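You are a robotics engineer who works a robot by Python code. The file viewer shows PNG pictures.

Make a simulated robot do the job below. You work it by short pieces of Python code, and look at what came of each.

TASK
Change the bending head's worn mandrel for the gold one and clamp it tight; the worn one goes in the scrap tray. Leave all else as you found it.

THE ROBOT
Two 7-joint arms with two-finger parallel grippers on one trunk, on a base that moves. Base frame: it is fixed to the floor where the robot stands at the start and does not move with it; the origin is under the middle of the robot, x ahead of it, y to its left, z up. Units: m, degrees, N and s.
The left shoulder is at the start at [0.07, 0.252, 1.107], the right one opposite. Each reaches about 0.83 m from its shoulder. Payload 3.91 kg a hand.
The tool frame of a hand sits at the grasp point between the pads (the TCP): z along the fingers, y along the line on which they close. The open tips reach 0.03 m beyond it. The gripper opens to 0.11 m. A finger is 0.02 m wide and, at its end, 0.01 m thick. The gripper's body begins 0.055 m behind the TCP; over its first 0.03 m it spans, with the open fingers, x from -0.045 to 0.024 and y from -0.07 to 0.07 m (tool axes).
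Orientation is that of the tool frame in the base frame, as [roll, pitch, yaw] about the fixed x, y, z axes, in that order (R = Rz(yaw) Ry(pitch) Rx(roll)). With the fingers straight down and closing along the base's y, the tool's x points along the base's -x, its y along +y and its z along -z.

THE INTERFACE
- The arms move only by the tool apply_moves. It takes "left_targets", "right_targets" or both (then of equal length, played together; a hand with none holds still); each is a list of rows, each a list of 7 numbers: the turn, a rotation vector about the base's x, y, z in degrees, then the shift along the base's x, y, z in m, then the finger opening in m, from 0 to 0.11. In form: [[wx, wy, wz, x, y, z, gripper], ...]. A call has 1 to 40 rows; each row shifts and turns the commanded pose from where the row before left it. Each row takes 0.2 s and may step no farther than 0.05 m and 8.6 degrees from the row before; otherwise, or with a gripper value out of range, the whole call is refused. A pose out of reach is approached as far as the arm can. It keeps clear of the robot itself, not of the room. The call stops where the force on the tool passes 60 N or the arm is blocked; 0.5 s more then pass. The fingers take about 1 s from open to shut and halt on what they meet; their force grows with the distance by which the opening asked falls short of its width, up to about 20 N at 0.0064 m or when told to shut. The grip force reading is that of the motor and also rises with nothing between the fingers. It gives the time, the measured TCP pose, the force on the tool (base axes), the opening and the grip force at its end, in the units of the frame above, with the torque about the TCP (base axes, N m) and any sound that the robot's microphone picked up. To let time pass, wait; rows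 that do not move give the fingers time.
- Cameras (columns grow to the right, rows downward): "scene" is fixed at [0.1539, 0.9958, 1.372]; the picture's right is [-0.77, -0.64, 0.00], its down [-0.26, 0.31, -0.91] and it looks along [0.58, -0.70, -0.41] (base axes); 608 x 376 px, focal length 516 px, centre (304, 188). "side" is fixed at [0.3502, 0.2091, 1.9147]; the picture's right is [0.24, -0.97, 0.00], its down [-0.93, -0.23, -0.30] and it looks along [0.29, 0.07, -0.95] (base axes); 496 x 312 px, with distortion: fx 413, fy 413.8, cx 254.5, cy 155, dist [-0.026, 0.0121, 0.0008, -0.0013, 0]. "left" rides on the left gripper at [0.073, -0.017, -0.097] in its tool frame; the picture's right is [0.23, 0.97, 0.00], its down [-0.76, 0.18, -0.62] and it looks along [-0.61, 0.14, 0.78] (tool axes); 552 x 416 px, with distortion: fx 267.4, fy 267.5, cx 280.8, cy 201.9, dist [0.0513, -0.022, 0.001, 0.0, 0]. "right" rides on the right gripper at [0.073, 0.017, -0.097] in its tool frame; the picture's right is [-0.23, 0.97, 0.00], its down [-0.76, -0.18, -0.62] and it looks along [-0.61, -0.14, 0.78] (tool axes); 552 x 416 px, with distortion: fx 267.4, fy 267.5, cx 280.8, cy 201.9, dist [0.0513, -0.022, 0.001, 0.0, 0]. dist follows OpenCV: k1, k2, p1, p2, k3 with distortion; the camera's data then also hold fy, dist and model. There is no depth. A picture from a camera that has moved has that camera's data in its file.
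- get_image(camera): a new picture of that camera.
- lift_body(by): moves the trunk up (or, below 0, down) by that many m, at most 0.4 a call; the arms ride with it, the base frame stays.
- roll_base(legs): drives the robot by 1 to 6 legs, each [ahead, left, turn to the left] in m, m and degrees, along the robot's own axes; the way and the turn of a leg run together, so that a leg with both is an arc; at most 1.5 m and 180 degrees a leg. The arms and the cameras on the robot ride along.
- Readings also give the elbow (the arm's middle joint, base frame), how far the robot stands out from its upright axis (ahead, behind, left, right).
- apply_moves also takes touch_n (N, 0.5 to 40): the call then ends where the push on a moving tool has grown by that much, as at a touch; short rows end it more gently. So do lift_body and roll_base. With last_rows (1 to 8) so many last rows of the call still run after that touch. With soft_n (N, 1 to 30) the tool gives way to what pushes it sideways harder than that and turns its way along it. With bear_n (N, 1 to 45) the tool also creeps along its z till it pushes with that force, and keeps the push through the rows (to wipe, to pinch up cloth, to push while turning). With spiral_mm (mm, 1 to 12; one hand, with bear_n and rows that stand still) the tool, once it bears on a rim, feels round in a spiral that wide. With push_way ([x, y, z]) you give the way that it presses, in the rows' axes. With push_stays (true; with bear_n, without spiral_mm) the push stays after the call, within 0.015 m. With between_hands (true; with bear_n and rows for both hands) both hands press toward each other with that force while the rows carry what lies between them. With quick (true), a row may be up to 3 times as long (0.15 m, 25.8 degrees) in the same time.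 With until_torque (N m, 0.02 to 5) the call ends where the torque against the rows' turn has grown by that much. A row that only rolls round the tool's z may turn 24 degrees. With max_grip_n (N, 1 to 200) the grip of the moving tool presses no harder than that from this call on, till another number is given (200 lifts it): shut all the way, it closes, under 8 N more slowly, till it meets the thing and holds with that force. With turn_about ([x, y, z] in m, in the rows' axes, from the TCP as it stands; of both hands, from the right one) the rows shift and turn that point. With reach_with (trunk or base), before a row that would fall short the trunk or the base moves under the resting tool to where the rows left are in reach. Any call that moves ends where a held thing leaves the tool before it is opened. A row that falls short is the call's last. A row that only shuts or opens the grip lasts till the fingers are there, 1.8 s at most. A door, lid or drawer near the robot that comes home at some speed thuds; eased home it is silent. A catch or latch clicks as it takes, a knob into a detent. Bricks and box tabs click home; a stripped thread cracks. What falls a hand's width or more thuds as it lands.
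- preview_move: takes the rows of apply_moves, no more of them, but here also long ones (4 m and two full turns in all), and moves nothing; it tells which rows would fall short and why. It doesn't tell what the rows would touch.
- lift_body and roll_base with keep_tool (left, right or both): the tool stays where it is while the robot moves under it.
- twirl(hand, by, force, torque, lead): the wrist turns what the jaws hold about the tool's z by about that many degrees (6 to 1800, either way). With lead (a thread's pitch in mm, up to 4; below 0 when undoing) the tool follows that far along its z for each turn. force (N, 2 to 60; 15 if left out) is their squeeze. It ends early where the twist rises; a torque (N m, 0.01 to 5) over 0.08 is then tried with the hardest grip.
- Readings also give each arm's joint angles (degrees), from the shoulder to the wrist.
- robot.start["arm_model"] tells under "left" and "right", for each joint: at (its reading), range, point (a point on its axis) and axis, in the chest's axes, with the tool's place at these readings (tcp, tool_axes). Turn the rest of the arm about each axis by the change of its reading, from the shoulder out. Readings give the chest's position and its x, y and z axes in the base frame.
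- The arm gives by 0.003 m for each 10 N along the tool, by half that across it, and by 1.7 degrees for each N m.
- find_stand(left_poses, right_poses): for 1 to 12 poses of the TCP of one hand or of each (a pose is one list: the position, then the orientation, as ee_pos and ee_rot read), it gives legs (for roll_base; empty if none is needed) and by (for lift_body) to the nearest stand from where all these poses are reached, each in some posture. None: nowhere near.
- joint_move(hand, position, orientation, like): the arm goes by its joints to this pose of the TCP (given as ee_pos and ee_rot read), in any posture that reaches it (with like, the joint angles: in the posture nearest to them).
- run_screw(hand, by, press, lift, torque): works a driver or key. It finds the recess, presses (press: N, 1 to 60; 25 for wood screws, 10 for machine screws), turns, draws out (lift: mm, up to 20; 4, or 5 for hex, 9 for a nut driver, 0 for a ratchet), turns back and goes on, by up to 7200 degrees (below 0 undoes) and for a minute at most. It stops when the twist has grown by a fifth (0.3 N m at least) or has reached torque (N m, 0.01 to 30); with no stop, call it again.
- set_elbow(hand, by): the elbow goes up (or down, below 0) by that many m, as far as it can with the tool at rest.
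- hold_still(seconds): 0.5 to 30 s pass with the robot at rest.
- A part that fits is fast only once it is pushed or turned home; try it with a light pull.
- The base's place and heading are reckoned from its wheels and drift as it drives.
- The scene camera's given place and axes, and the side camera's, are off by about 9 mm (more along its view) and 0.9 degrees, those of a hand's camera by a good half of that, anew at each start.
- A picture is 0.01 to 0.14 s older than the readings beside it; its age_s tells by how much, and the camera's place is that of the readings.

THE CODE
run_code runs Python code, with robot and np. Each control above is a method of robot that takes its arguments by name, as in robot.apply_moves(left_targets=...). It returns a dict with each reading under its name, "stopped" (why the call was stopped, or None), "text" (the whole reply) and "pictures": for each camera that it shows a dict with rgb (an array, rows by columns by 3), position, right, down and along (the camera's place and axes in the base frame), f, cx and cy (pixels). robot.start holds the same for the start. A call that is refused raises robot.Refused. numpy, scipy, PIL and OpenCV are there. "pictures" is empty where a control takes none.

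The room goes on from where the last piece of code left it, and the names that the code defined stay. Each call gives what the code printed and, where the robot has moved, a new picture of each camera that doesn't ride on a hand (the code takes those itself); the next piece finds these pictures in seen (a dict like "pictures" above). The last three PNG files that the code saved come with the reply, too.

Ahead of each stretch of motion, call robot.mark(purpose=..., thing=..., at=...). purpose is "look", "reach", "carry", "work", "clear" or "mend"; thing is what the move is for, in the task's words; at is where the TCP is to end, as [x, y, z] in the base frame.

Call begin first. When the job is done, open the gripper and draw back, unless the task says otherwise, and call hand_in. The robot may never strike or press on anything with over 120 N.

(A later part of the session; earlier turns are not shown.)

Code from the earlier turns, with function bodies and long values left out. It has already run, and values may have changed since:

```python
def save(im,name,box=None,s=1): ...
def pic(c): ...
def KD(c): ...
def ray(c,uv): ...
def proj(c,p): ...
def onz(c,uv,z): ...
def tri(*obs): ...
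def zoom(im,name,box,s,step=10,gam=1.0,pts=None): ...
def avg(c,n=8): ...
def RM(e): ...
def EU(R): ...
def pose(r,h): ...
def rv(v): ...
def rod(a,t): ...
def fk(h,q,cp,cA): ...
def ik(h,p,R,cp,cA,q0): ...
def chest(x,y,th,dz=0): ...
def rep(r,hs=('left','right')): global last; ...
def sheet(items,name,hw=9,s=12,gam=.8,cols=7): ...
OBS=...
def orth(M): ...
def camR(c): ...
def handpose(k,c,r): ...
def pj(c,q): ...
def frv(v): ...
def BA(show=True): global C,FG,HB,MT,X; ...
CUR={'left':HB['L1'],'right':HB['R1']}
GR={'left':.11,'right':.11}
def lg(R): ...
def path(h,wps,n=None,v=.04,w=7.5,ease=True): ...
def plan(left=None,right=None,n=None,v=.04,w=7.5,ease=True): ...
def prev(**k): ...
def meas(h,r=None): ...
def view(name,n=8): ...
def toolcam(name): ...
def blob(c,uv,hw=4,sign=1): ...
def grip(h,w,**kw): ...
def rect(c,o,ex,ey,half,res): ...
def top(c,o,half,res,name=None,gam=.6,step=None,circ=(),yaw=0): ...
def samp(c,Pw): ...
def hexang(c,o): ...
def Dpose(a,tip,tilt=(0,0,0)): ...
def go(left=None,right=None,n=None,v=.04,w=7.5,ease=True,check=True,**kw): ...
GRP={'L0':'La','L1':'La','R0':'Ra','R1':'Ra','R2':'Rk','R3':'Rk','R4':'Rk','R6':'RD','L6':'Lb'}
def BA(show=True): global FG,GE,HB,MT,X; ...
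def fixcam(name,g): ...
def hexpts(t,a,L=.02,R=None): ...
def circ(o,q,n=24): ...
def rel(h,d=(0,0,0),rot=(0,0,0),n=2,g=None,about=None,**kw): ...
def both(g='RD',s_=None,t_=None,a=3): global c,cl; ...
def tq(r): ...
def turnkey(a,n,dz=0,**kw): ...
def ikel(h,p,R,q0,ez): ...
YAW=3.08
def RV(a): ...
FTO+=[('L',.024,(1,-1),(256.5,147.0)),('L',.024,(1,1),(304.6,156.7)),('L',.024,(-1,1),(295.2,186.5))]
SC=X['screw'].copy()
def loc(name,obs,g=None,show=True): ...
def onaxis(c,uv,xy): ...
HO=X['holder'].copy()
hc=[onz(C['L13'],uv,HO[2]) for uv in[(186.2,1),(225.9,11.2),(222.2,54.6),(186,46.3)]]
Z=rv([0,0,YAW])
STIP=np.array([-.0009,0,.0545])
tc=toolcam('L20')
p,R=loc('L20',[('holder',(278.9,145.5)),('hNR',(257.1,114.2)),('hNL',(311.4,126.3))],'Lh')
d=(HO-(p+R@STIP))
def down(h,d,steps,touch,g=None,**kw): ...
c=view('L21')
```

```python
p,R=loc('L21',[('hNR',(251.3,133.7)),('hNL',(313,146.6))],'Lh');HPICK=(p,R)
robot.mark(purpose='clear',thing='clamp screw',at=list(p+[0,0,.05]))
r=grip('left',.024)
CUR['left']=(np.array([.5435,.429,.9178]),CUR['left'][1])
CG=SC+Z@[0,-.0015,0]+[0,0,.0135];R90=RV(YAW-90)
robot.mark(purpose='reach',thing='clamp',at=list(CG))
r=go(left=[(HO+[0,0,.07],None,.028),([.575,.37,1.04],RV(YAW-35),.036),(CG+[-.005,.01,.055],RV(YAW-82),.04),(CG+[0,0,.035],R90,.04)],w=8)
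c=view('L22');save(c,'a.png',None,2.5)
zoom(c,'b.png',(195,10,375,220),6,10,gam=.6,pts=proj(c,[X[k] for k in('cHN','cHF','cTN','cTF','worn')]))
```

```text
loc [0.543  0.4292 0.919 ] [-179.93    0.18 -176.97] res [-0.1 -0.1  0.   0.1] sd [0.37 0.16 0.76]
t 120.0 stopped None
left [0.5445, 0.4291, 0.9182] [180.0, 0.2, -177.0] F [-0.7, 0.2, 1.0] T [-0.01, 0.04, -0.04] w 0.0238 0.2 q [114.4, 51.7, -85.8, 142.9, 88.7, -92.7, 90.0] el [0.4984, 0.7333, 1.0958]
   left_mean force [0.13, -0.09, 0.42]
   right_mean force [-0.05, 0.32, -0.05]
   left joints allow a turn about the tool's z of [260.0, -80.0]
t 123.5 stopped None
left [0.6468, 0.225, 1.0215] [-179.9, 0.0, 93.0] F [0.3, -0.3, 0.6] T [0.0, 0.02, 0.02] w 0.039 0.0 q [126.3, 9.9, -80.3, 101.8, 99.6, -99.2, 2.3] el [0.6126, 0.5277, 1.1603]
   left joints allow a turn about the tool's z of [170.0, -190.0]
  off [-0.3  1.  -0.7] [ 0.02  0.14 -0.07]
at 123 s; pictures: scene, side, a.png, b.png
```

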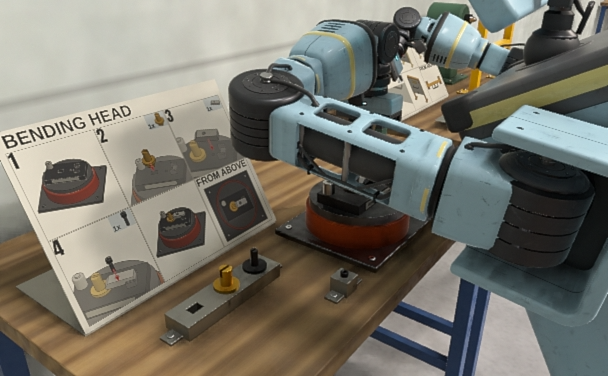

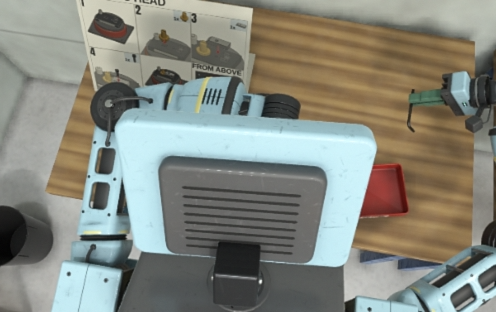

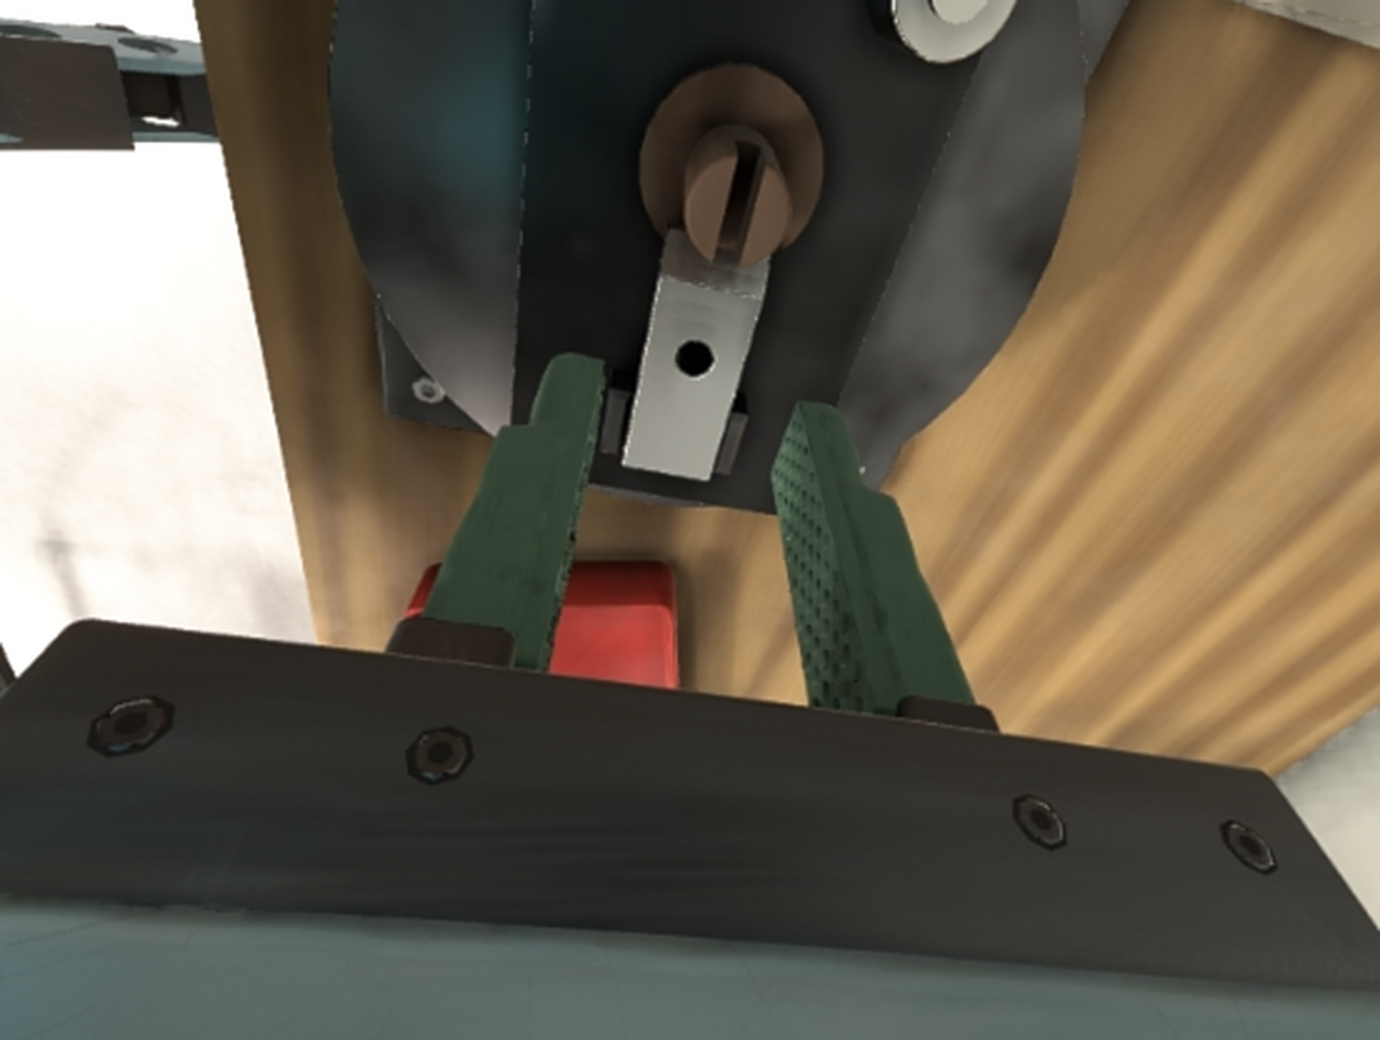

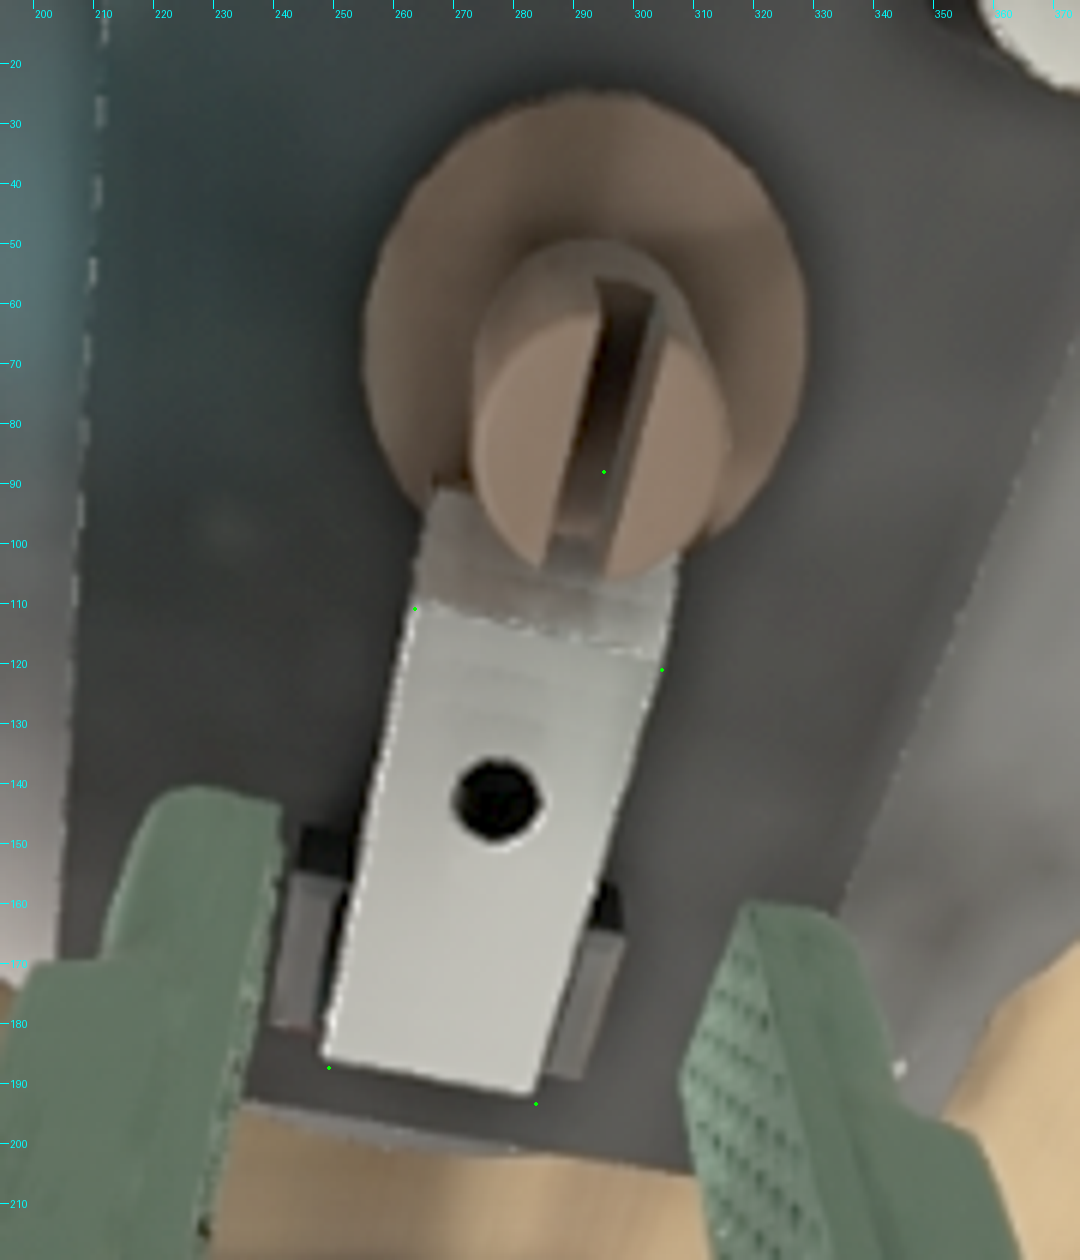

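```python
for k,uv in {'worn':(294.8,85.0),'cHN':(248,185.5),'cHF':(283.3,192),'cTN':(263.2,108.8),'cTF':(304.4,119.3),'bNR':(170.8,155.6)}.items(): OBS[k]['L22']=uv
OBS['kNT']={'L22':(243.6,154.6),'L6':(70.3,94.7),'R1':(237,49.5)}
OBS['kNH']={'L22':(239.7,180),'L6':(36.6,88),'R1':(216,54.5),'R6':(17.8,1.8)}
OBS['kFT']={'L22':(298.6,165.2),'R6':(111.3,84),'R1':(248,90.6)}
OBS['kFH']={'L22':(291,189.3),'R6':(85.3,98.8),'R1':(229.3,94.8)}
for k,uv in [('screw',(276.6,172.5)),('cHN',(211.2,129.7)),('cHF',(208.5,171)),('cTN',(315.8,152))]: OBS[k]['L16']=uv
GRP['L22']='Ls';GRP['L16']='Ls'
FTO+=[('L',.039,(1,-1),(241.3,143.8)),('L',.039,(1,1),(319,159.7)),('L',.039,(-1,1),(307.7,188.6))]
Xold=dict(X);MTold=dict(MT)
BA(['screw','worn','gold','holder','cHN','cHF','cTN','cTF','rackh','bNL','bNR','bFL','bFR','rNR','rNL','kNT','kNH','kFT','kFH'])
print(HB['L22'][0],EU(HB['L22'][1]));c=C['L22']
print('hole',onz(c,(277.3,143.1),X['screw'][2]-.008))
top(c,X['worn']-[0,0,.026],.025,.00006,'a.png',.6,.005,[.02,.021,.01])
```

```text
cost 83.2 dof 242 mounts [ 0.07  0.08  1.49 -2.1   0.07 -0.18  1.19 -0.15 -1.85  1.12 -0.02 -0.67] fixed [ 1.   0.9 -2.2  0.1  1.3 -0.3  0.9 -0.3 -0.6 -0.6  0.4 -0.9] base [ 0.21  0.1  -0.45] fg [0.0097 0.0008 0.0299]
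La [-0.5  0.4  0.2] [ 0.14 -0.09 -0.08]
Lb [ 0.7 -0.2 -0.2] [-0.04  0.15  0.05]
Lh [ 0.1 -0.3  0.4] [-0.03 -0.15  0.03]
Ls [-0.  -0.6  0.3] [-0.01  0.09  0.06]
RD [-1.2 -0.1  0.1] [-0.12  0.02  0.08]
Ra [-0.   0.3 -0.4] [-0.06 -0.15 -0.07]
Rk [0.4 0.4 0.5] [ 0.1  -0.02  0.06]
bNL [0.549  0.3391 0.8742] [0.7 0.7 1.1] {'S0': 0.4, 'D0': 0.3, 'L0': 0.2, 'L6': 0.1, 'L14': 0.1}
bNR [0.5598 0.139  0.8742] [0.8 0.9 1.1] {'S0': 0.2, 'D0': 0.1, 'L0': 0.2, 'L22': 0.1}
bFL [0.7292 0.3488 0.8742] [0.9 0.7 1.1] {'S0': 0.0, 'D0': 0.1, 'L0': 0.3, 'R1': 0.1, 'L6': 0.1, 'L13': 0.2}
bFR [0.74   0.1487 0.8742] [0.9 0.9 1.1] {'D0': 0.0, 'R0': 0.2, 'R1': 0.1, 'L14': 0.1}
holder [0.544  0.4291 0.8868] [0.8 0.8 1.2] {'S0': 0.1, 'D0': 0.1, 'L0': 0.1, 'L6': 0.0, 'L13': 0.1}
screw [0.6457 0.226  0.9745] [0.7 0.7 0.9] {'S0': 0.1, 'D0': 0.2, 'R1': 0.2, 'L6': 0.1, 'R6': 0.1, 'L14': 0.2, 'L16': 0.1}
worn [0.6437 0.2641 0.9825] [0.7 0.7 0.9] {'S0': 0.3, 'D0': 0.2, 'R1': 0.2, 'L6': 0.1, 'L14': 0.1, 'L22': 0.2}
gold [0.6675 0.5663 0.9168] [0.9 1.  1.1] {'S0': 0.4, 'D0': 0.6, 'L0': 0.4, 'L1': 0.4, 'L6': 0.2}
rackh [0.6637 0.6319 0.883 ] [1.  1.1 1.2] {'S0': 0.4, 'D0': 0.0, 'L0': 0.3, 'L1': 0.1, 'L6': 0.4, 'L13': 0.1}
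rNR [0.6478 0.465  0.8828] [0.8 0.8 1.2] {'S0': 0.8, 'L0': 0.8, 'L1': 0.2, 'R1': 0.3, 'D0': 0.1, 'L6': 0.2, 'L14': 0.3}
rNL [0.6365 0.665  0.8831] [1.  1.2 1.2] {'S0': 0.3, 'L1': 0.2, 'L6': 0.2, 'L13': 0.3}
cHN [0.6358 0.1901 0.9664] [0.7 0.7 0.9] {'L6': 0.2, 'R6': 0.0, 'R1': 0.5, 'L14': 0.2, 'L22': 0.5, 'L16': 0.0}
cHF [0.6599 0.1915 0.9663] [0.7 0.7 0.9] {'L6': 0.3, 'R6': 0.4, 'R1': 0.6, 'L14': 0.1, 'L22': 0.3, 'L16': 0.2}
cTN [0.6328 0.2436 0.9665] [0.7 0.7 0.9] {'L6': 0.4, 'R6': 0.2, 'R1': 0.5, 'L14': 0.2, 'L22': 0.2, 'L16': 0.1}
cTF [0.6567 0.2445 0.9671] [0.7 0.7 0.9] {'L6': 0.2, 'R6': 0.3, 'R1': 0.1, 'L14': 0.1, 'L22': 0.2}
kNT [0.6282 0.2091 0.9599] [0.7 0.8 1.1] {'L22': 0.3, 'L6': 0.3, 'R1': 0.3}
kNH [0.6294 0.1887 0.9601] [0.7 0.7 0.9] {'L22': 0.0, 'L6': 0.1, 'R1': 0.1, 'R6': 0.0}
kFT [0.6651 0.2112 0.9602] [0.7 0.7 0.9] {'L22': 0.2, 'R6': 0.1, 'R1': 0.3}
kFH [0.6664 0.1909 0.9602] [0.7 0.7 0.9] {'L22': 0.3, 'R6': 0.3, 'R1': 0.2}
[0.6463 0.2246 1.0226] [-179.7834   -0.0165   93.1033]
hole [0.6461 0.2259 0.9665]
at 123 s; pictures: a.png
```

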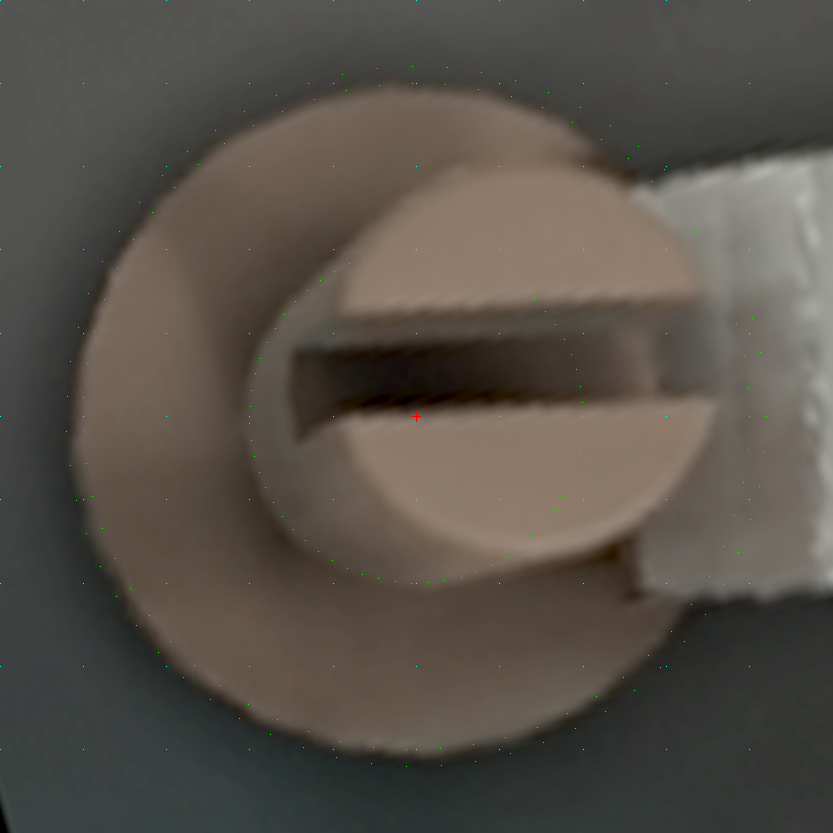

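```python
for k,s in(('hNR',(-1,-1)),('hNL',(-1,1)),('hFR',(1,-1)),('hFL',(1,1))): X[k]=X['holder']+Z@[.016*s[0],.016*s[1],0]
X['chole']=np.array([.6460,.2259,.9665])
CUR['left']=(np.array([.646,.2245,1.0228]),R90)
CG=np.array([.6460,.2245,.9868])
r=go(left=[(CG,None,.036)],v=.015)
r=grip('left',0)
c=view('L23');zoom(c,'b.png',(195,30,375,240),6,10,gam=.6,pts=proj(c,[X[k] for k in('cHN','cHF','cTN','cTF','worn','chole')]))
```

```text
t 124.7 stopped None
left [0.6461, 0.2257, 0.9879] [-179.8, 0.1, 93.1] F [-0.4, 0.2, 0.6] T [0.0, 0.0, -0.02] w 0.036 0.1 q [123.0, 10.5, -82.7, 103.5, 95.9, -96.7, 2.7] el [0.6151, 0.5288, 1.1391]
   left joints allow a turn about the tool's z of [170.0, -170.0]
  off [-0.5  1.7  1. ] [-0.07  0.2  -0.01]
t 125.3 stopped None
left [0.646, 0.2257, 0.9881] [-179.8, 0.1, 93.0] F [-0.7, 0.3, 1.6] T [-0.02, 0.03, -0.01] w 0.0237 20.0 q [123.0, 10.5, -82.7, 103.5, 95.9, -96.7, 2.7] el [0.6151, 0.5288, 1.1391]
   left_mean force [-0.33, -0.21, 0.26]
   right_mean force [-0.07, -0.22, -0.37]
   left joints allow a turn about the tool's z of [170.0, -170.0]
at 125 s; pictures: scene, side, b.png
```

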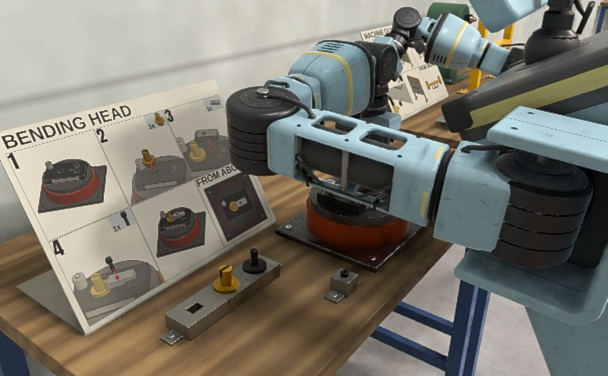

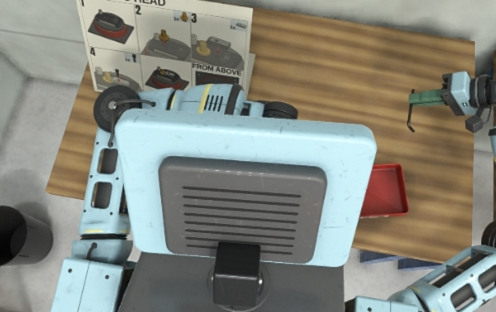

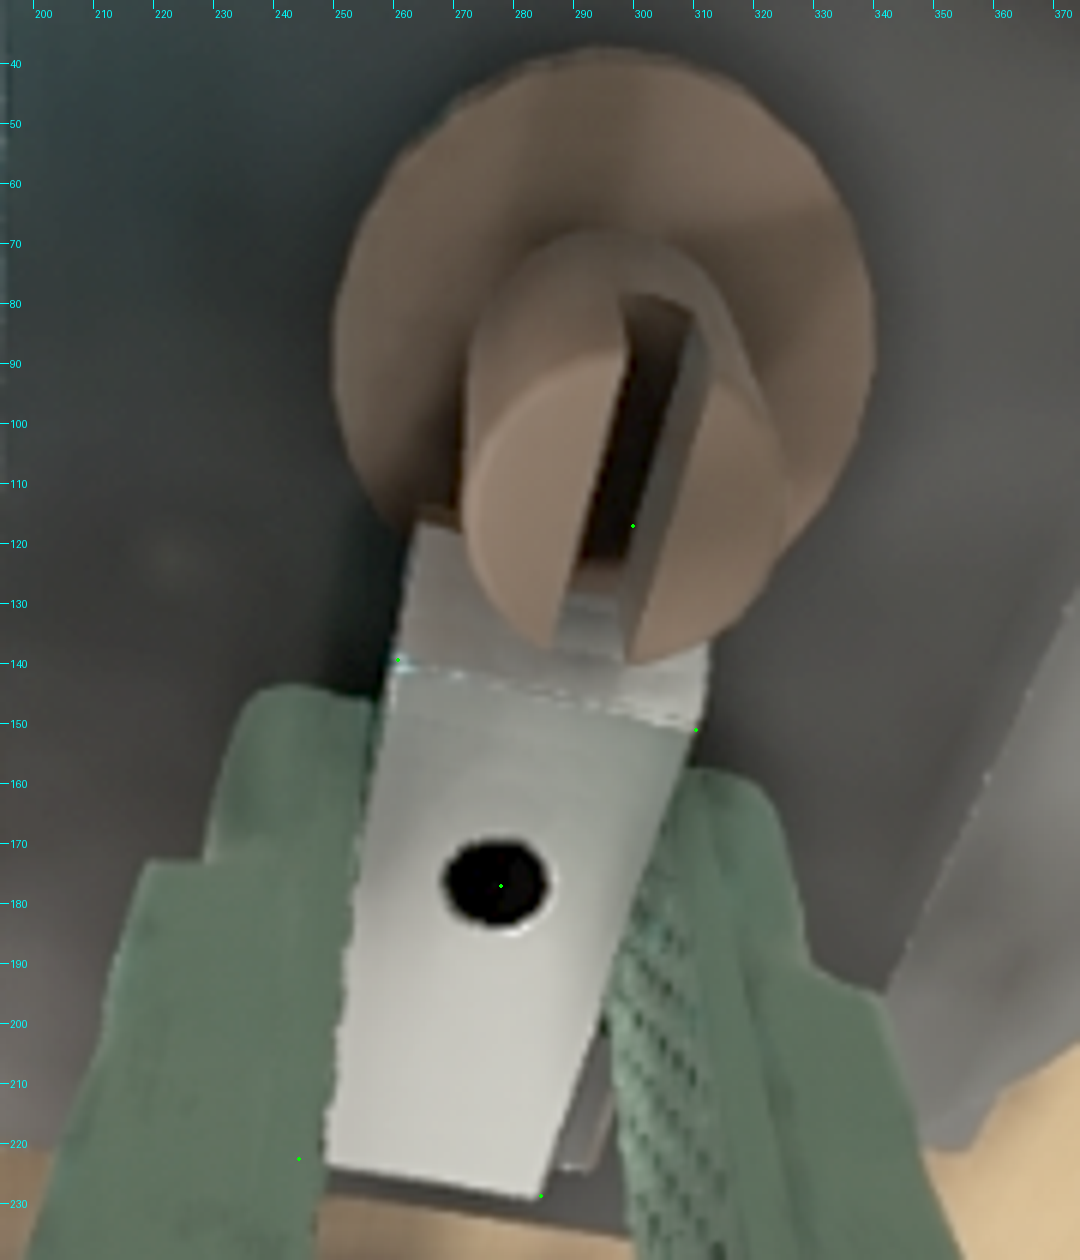

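```python
CP=np.array([.605,.412,.893])
robot.mark(purpose='carry',thing='clamp',at=list(CP))
r=go(left=[(CG+[0,-.0008,.012],None,None),(CG+[0,-.002,.04],None,None),([.635,.27,1.045],None,None),([.612,.385,1.02],None,None),(CP+[0,0,.06],None,None),(CP+[0,0,.007],None,None)],v=.03)
r=down('left',(0,0),[2,2,1.5,1.2,1.2,1.2,1.2,1.2],3)
c=view('L24');save(c,'a.png',None,2)
```

```text
t 128.5 stopped None
left [0.6053, 0.4125, 0.8971] [-179.8, 0.1, 93.0] F [-0.3, 0.1, -1.0] T [-0.01, -0.01, 0.03] w 0.0237 19.9 q [114.1, 45.7, -89.2, 130.0, 85.9, -90.1, -6.7] el [0.5221, 0.7103, 1.0909]
   left joints allow a turn about the tool's z of [160.0, -180.0]
  off [-0.3  1.6 -1.7] [-0.04  0.22 -0.06]
t 130.7 stopped stopped in row 8 (left hand): the force on the tool changed by as much as was asked; the commanded pose now lies on the row's line, as far along as the tool got
left [0.6056, 0.4123, 0.892] [-179.8, 0.1, 93.0] F [0.5, 0.5, -0.4] T [-0.01, -0.03, -0.01] w 0.0237 20.0 q [113.1, 45.6, -89.7, 129.7, 84.7, -89.6, -6.9] el [0.5237, 0.7087, 1.0868]
   left joints allow a turn about the tool's z of [160.0, -180.0]
   stopped in row 8 (left hand) the force on the tool changed by as much as was asked; the commanded pose now lies on the row's line, as far along as the tool got
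at 131 s; pictures: scene, side, a.png
```

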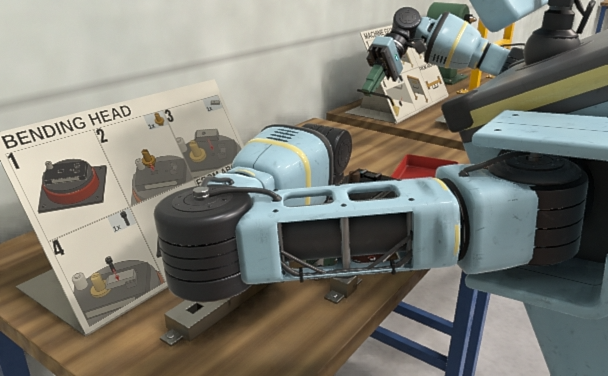

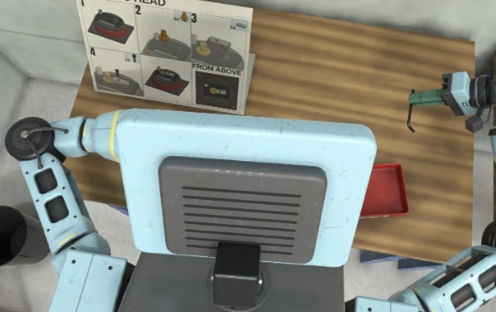

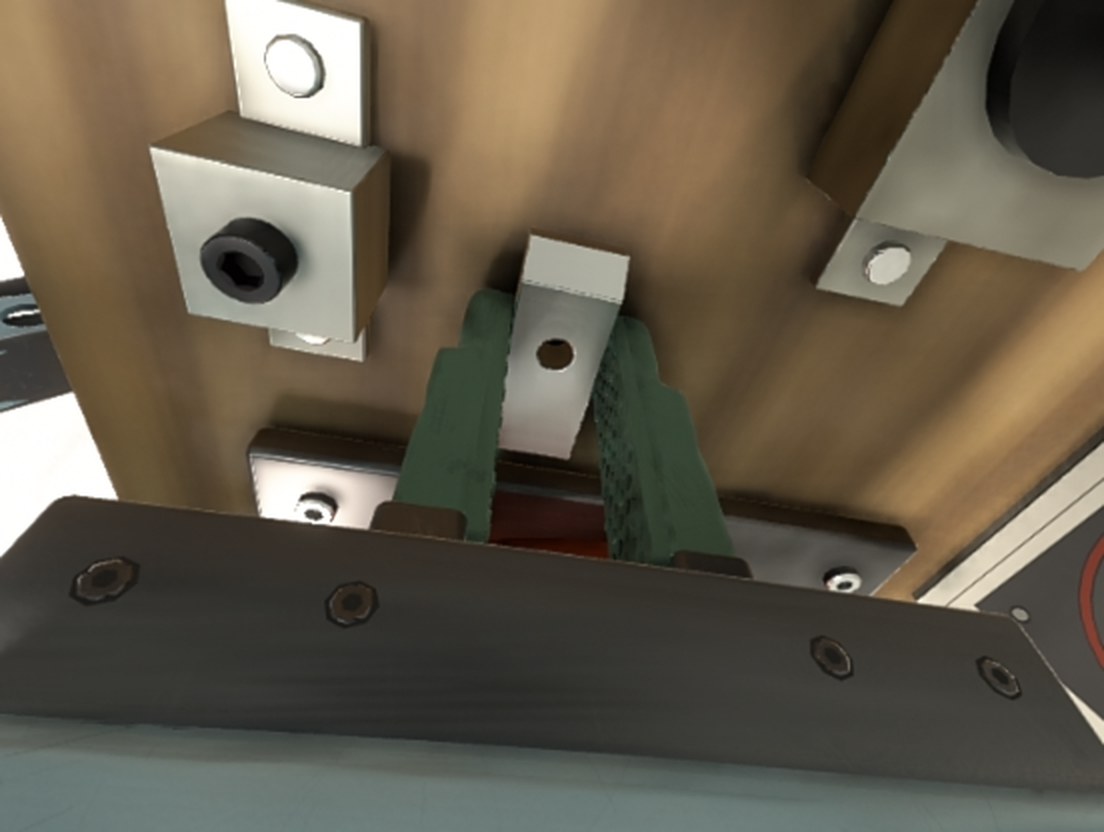

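```python
CPICK=CUR['left'];print(CPICK[0])
robot.mark(purpose='clear',thing='clamp',at=list(CP+[0,0,.06]))
r=grip('left',.036)
WG=X['worn']+[0,0,.0085]
CUR['left']=(np.array([.605,.412,.8925]),R90)
robot.mark(purpose='reach',thing='worn mandrel',at=list(WG))
r=go(left=[(CP+[0,0,.05],None,None),([.615,.375,1.02],None,None),(WG+[-.003,.015,.052],None,None),(WG+[0,0,.032],None,.034)])
c=view('L25');save(c,'a.png',None,2)
zoom(c,'b.png',(195,30,395,240),6,10,gam=.5,pts=proj(c,[X[k] for k in('kNT','kFT','kNH','kFH','worn','roller')]))
```

```text
[0.6049 0.4125 0.8913]
t 131.2 stopped None
left [0.6056, 0.4123, 0.8919] [-179.8, 0.1, 93.0] F [-0.3, -0.5, -0.6] T [-0.03, -0.04, -0.02] w 0.0359 0.1 q [113.1, 45.6, -89.7, 129.6, 84.7, -89.6, -6.9] el [0.5237, 0.7087, 1.0868]
   left_mean force [-0.01, -0.02, 0.36]
   right_mean force [-0.16, 0.13, 0.0]
   left joints allow a turn about the tool's z of [160.0, -180.0]
t 133.6 stopped None
left [0.6442, 0.264, 1.0221] [-180.0, -0.3, 93.1] F [0.2, -0.6, -0.2] T [0.03, 0.0, 0.0] w 0.0329 0.1 q [127.5, 16.8, -81.5, 107.2, 101.2, -98.2, 0.9] el [0.6066, 0.5656, 1.1631]
   left joints allow a turn about the tool's z of [170.0, -190.0]
  off [ 0.2  1.  -1.5] [0.27 0.02 0.  ]
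at 134 s; pictures: scene, side, a.png, b.png
```

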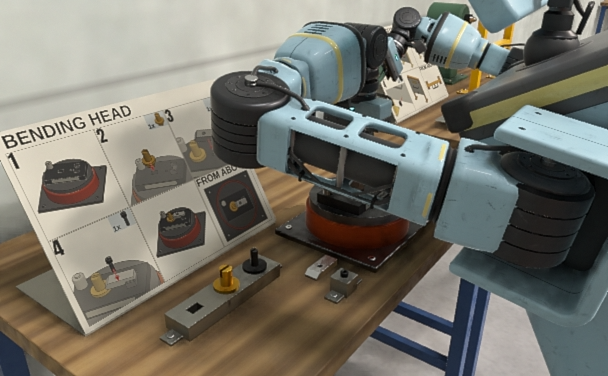

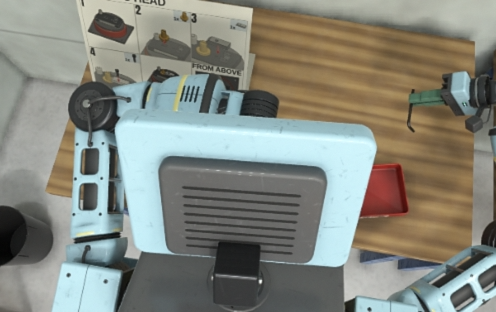

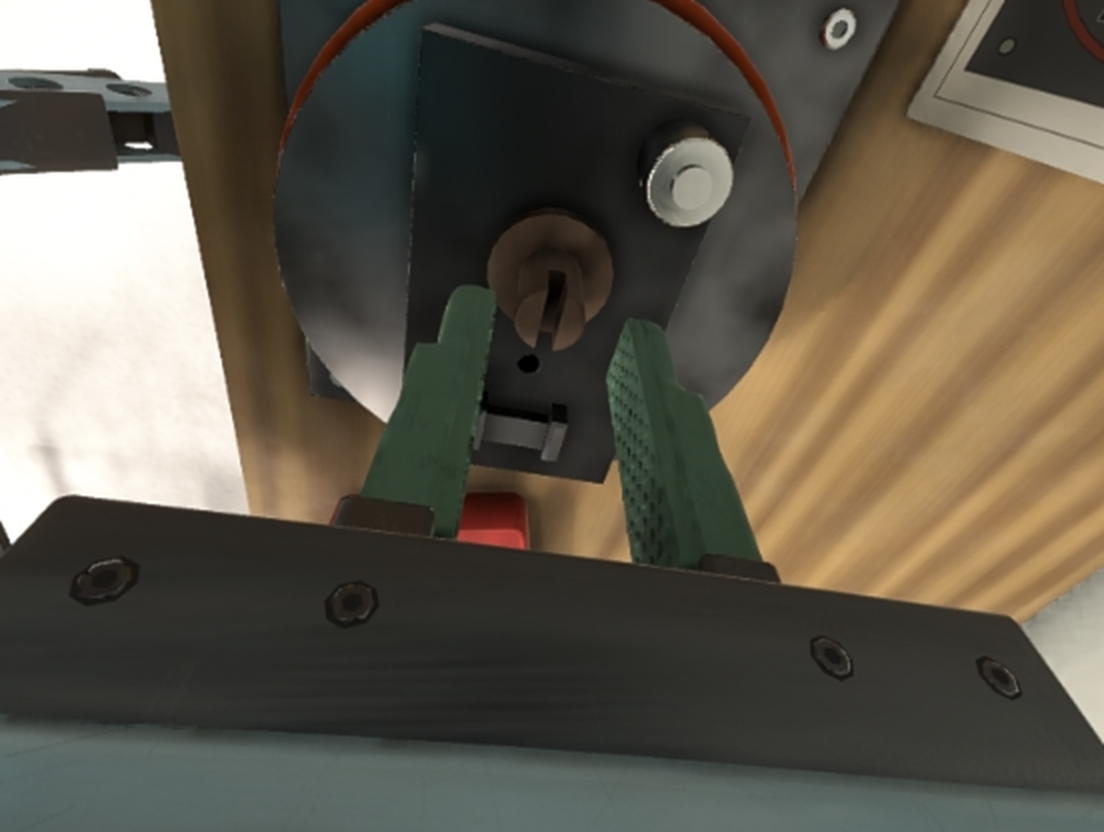

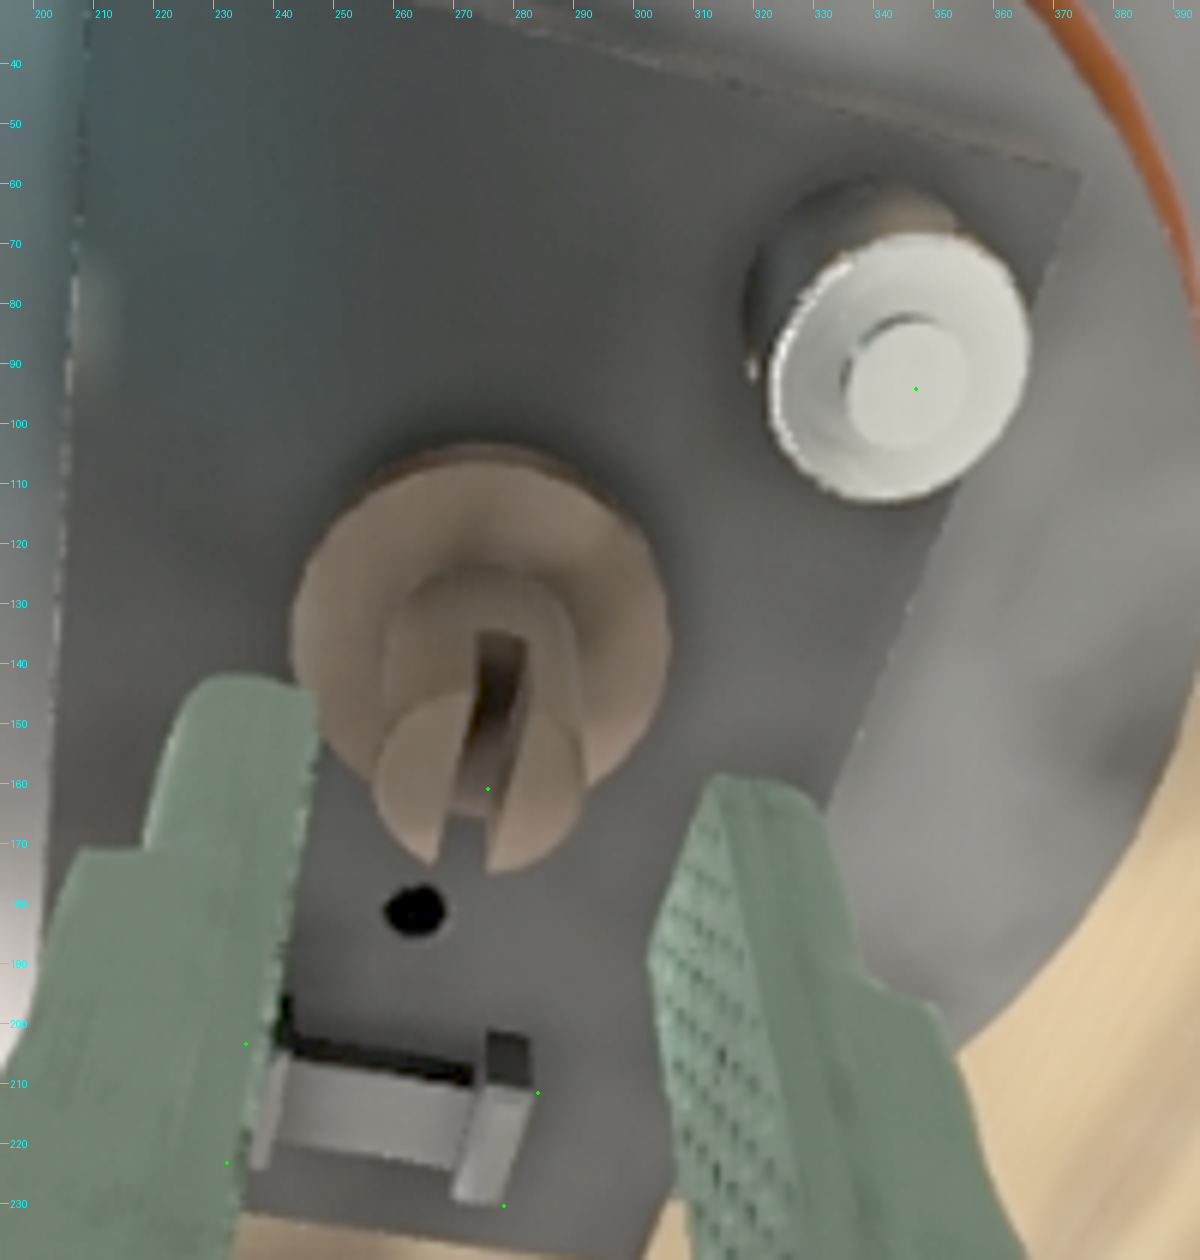

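```python
ob=[('worn',(274.4,160.1)),('roller',(345.5,93.7)),('kFT',(283.2,211)),('kFH',(277.7,230.1)),('bFL',(419.8,14))]
p,R=loc('L25',ob,'Ls')
for k,uv in ob: OBS[k]['L25']=uv
GRP['L25']='Ls'
print('thread hole',onaxis(C['L25'],(263.6,181.2),SC),onz(C['L25'],(263.6,181.2),.9495))
CUR['left']=((p+CUR['left'][0])/2,R90)
r=go(left=[(WG,None,.03)],v=.015)
r=grip('left',0)
c=view('L26');zoom(c,'b.png',(195,70,405,280),6,10,gam=.5,pts=proj(c,[X[k] for k in('kNT','kFT','kNH','kFH','worn','roller')]))
D3=avg('side');cD=dict(C['D0'],rgb=D3['rgb'])
print([onz(cD,np.array(uv)+[-6,-4.4],.9) for uv in[(341,172),(406,167),(415,217),(347,223)]])
```

```text
loc [0.645  0.2649 1.0213] [-179.82   -0.09   93.07] res [-0.1  0.2  0.4 -0.4  0.   0.2 -0.1 -0.1 -0.3  0.3] sd [0.14 0.17 0.27]
thread hole [0.6457 0.226  0.9486] [0.6455 0.2266 0.9495]
t 135.0 stopped None
left [0.6412, 0.263, 0.9908] [-179.9, -0.4, 93.0] F [0.4, -0.1, 0.2] T [0.0, 0.02, 0.0] w 0.0297 0.0 q [125.7, 17.1, -84.6, 109.0, 98.5, -95.1, 1.6] el [0.6056, 0.5649, 1.1497]
   left joints allow a turn about the tool's z of [170.0, -170.0]
  off [-3.  -0.4  0. ] [ 0.37  0.11 -0.06]
t 135.5 stopped None
left [0.6442, 0.2638, 0.9914] [179.9, -0.3, 93.0] F [3.1, 0.0, 0.7] T [0.0, -0.09, 0.03] w 0.0192 20.1 q [125.7, 17.1, -84.6, 109.0, 98.4, -95.1, 1.6] el [0.6022, 0.565, 1.1528]
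   left_mean force [1.99, 0.19, 0.63]
   right_mean force [-0.04, -0.01, 0.19]
   left joints allow a turn about the tool's z of [170.0, -170.0]
[array([0.6758, 0.065 , 0.9   ]), array([ 0.727 , -0.0956,  0.9   ]), array([ 0.6042, -0.1336,  0.9   ]), array([0.5515, 0.0284, 0.9   ])]
at 136 s; pictures: scene, side, b.png
```

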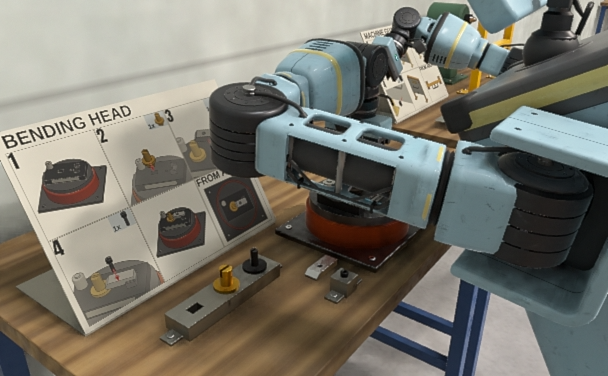

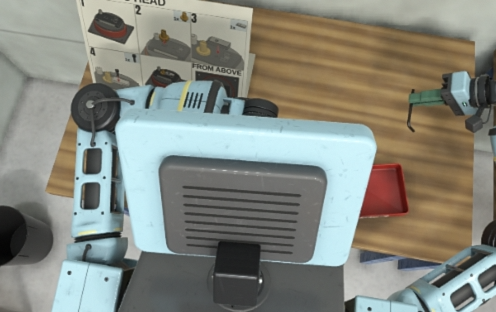

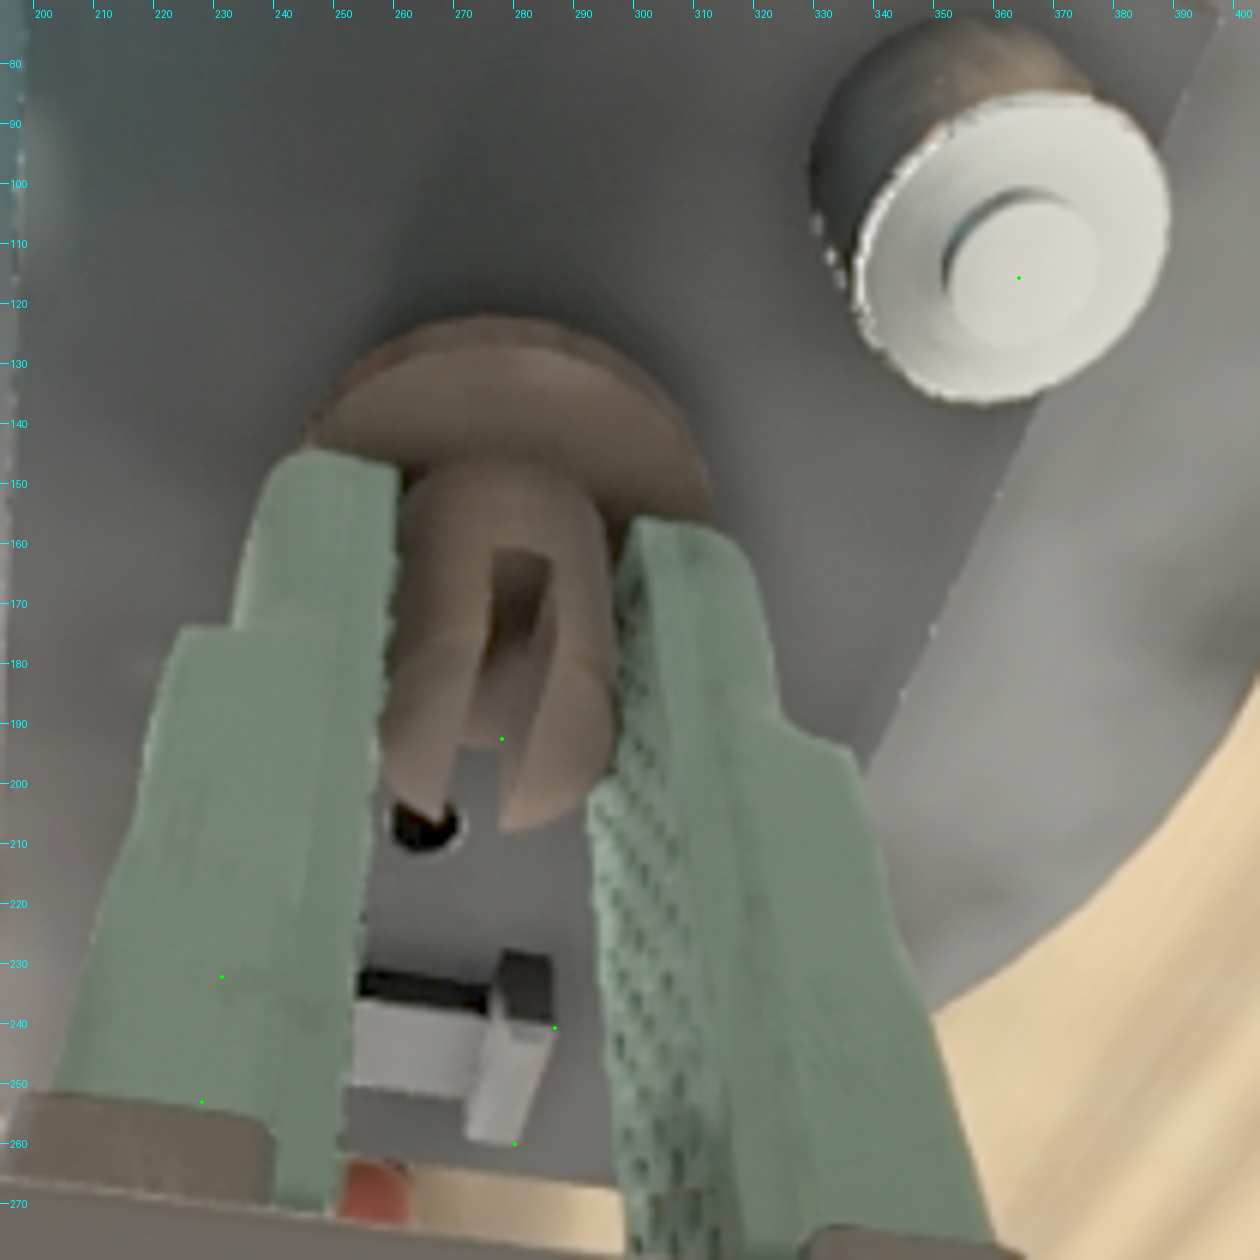

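```python
X['thole']=np.array([.6457,.226,.949])
p,R=loc('L26',[('roller',(364.9,114.8)),('kFT',(286.7,240.2)),('kFH',(280.3,260.2)),('thole',(265.5,206.8))],'Ls');WREF=(p,R)
TR=np.array([.635,-.015,.92])
robot.mark(purpose='carry',thing='worn mandrel',at=list(TR))
r=down('left',(.0014,0),[-1,-3,-4,-5,-5,-5],14)
if not r['stopped']: r=rel('left',(0,0,32),n=2)
c=view('L27');zoom(c,'b.png',(195,30,405,240),6,10,gam=.5,pts=proj(c,[X[k] for k in('kNT','kFT','kNH','kFH','roller')]))
S2=avg('scene');zoom(S2,'a.png',(310,130,400,210),12,gam=.6)
```

```text
loc [0.643  0.2641 0.9915] [-179.97   -0.33   93.13] res [ 0.1  0.   0.4  0.1  0.1 -0.5 -0.6  0.3] sd [0.15 0.16 0.3 ]
t 137.1 stopped None
left [0.6417, 0.2633, 1.0133] [-179.9, -0.4, 93.0] F [-0.3, -0.2, -1.6] T [-0.02, 0.01, 0.04] w 0.0191 19.7 q [127.4, 16.8, -82.5, 107.7, 100.8, -97.1, 1.1] el [0.6041, 0.5655, 1.1601]
   left joints allow a turn about the tool's z of [170.0, -190.0]
t 137.9 stopped None
left [0.6436, 0.2644, 1.0459] [-179.9, -0.3, 93.0] F [0.2, 0.1, -2.1] T [0.0, -0.01, 0.02] w 0.0191 20.4 q [130.0, 16.5, -79.8, 105.9, 104.0, -99.9, 0.6] el [0.6031, 0.5656, 1.1759]
   left joints allow a turn about the tool's z of [170.0, -190.0]
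at 138 s; pictures: scene, side, b.png, a.png
```

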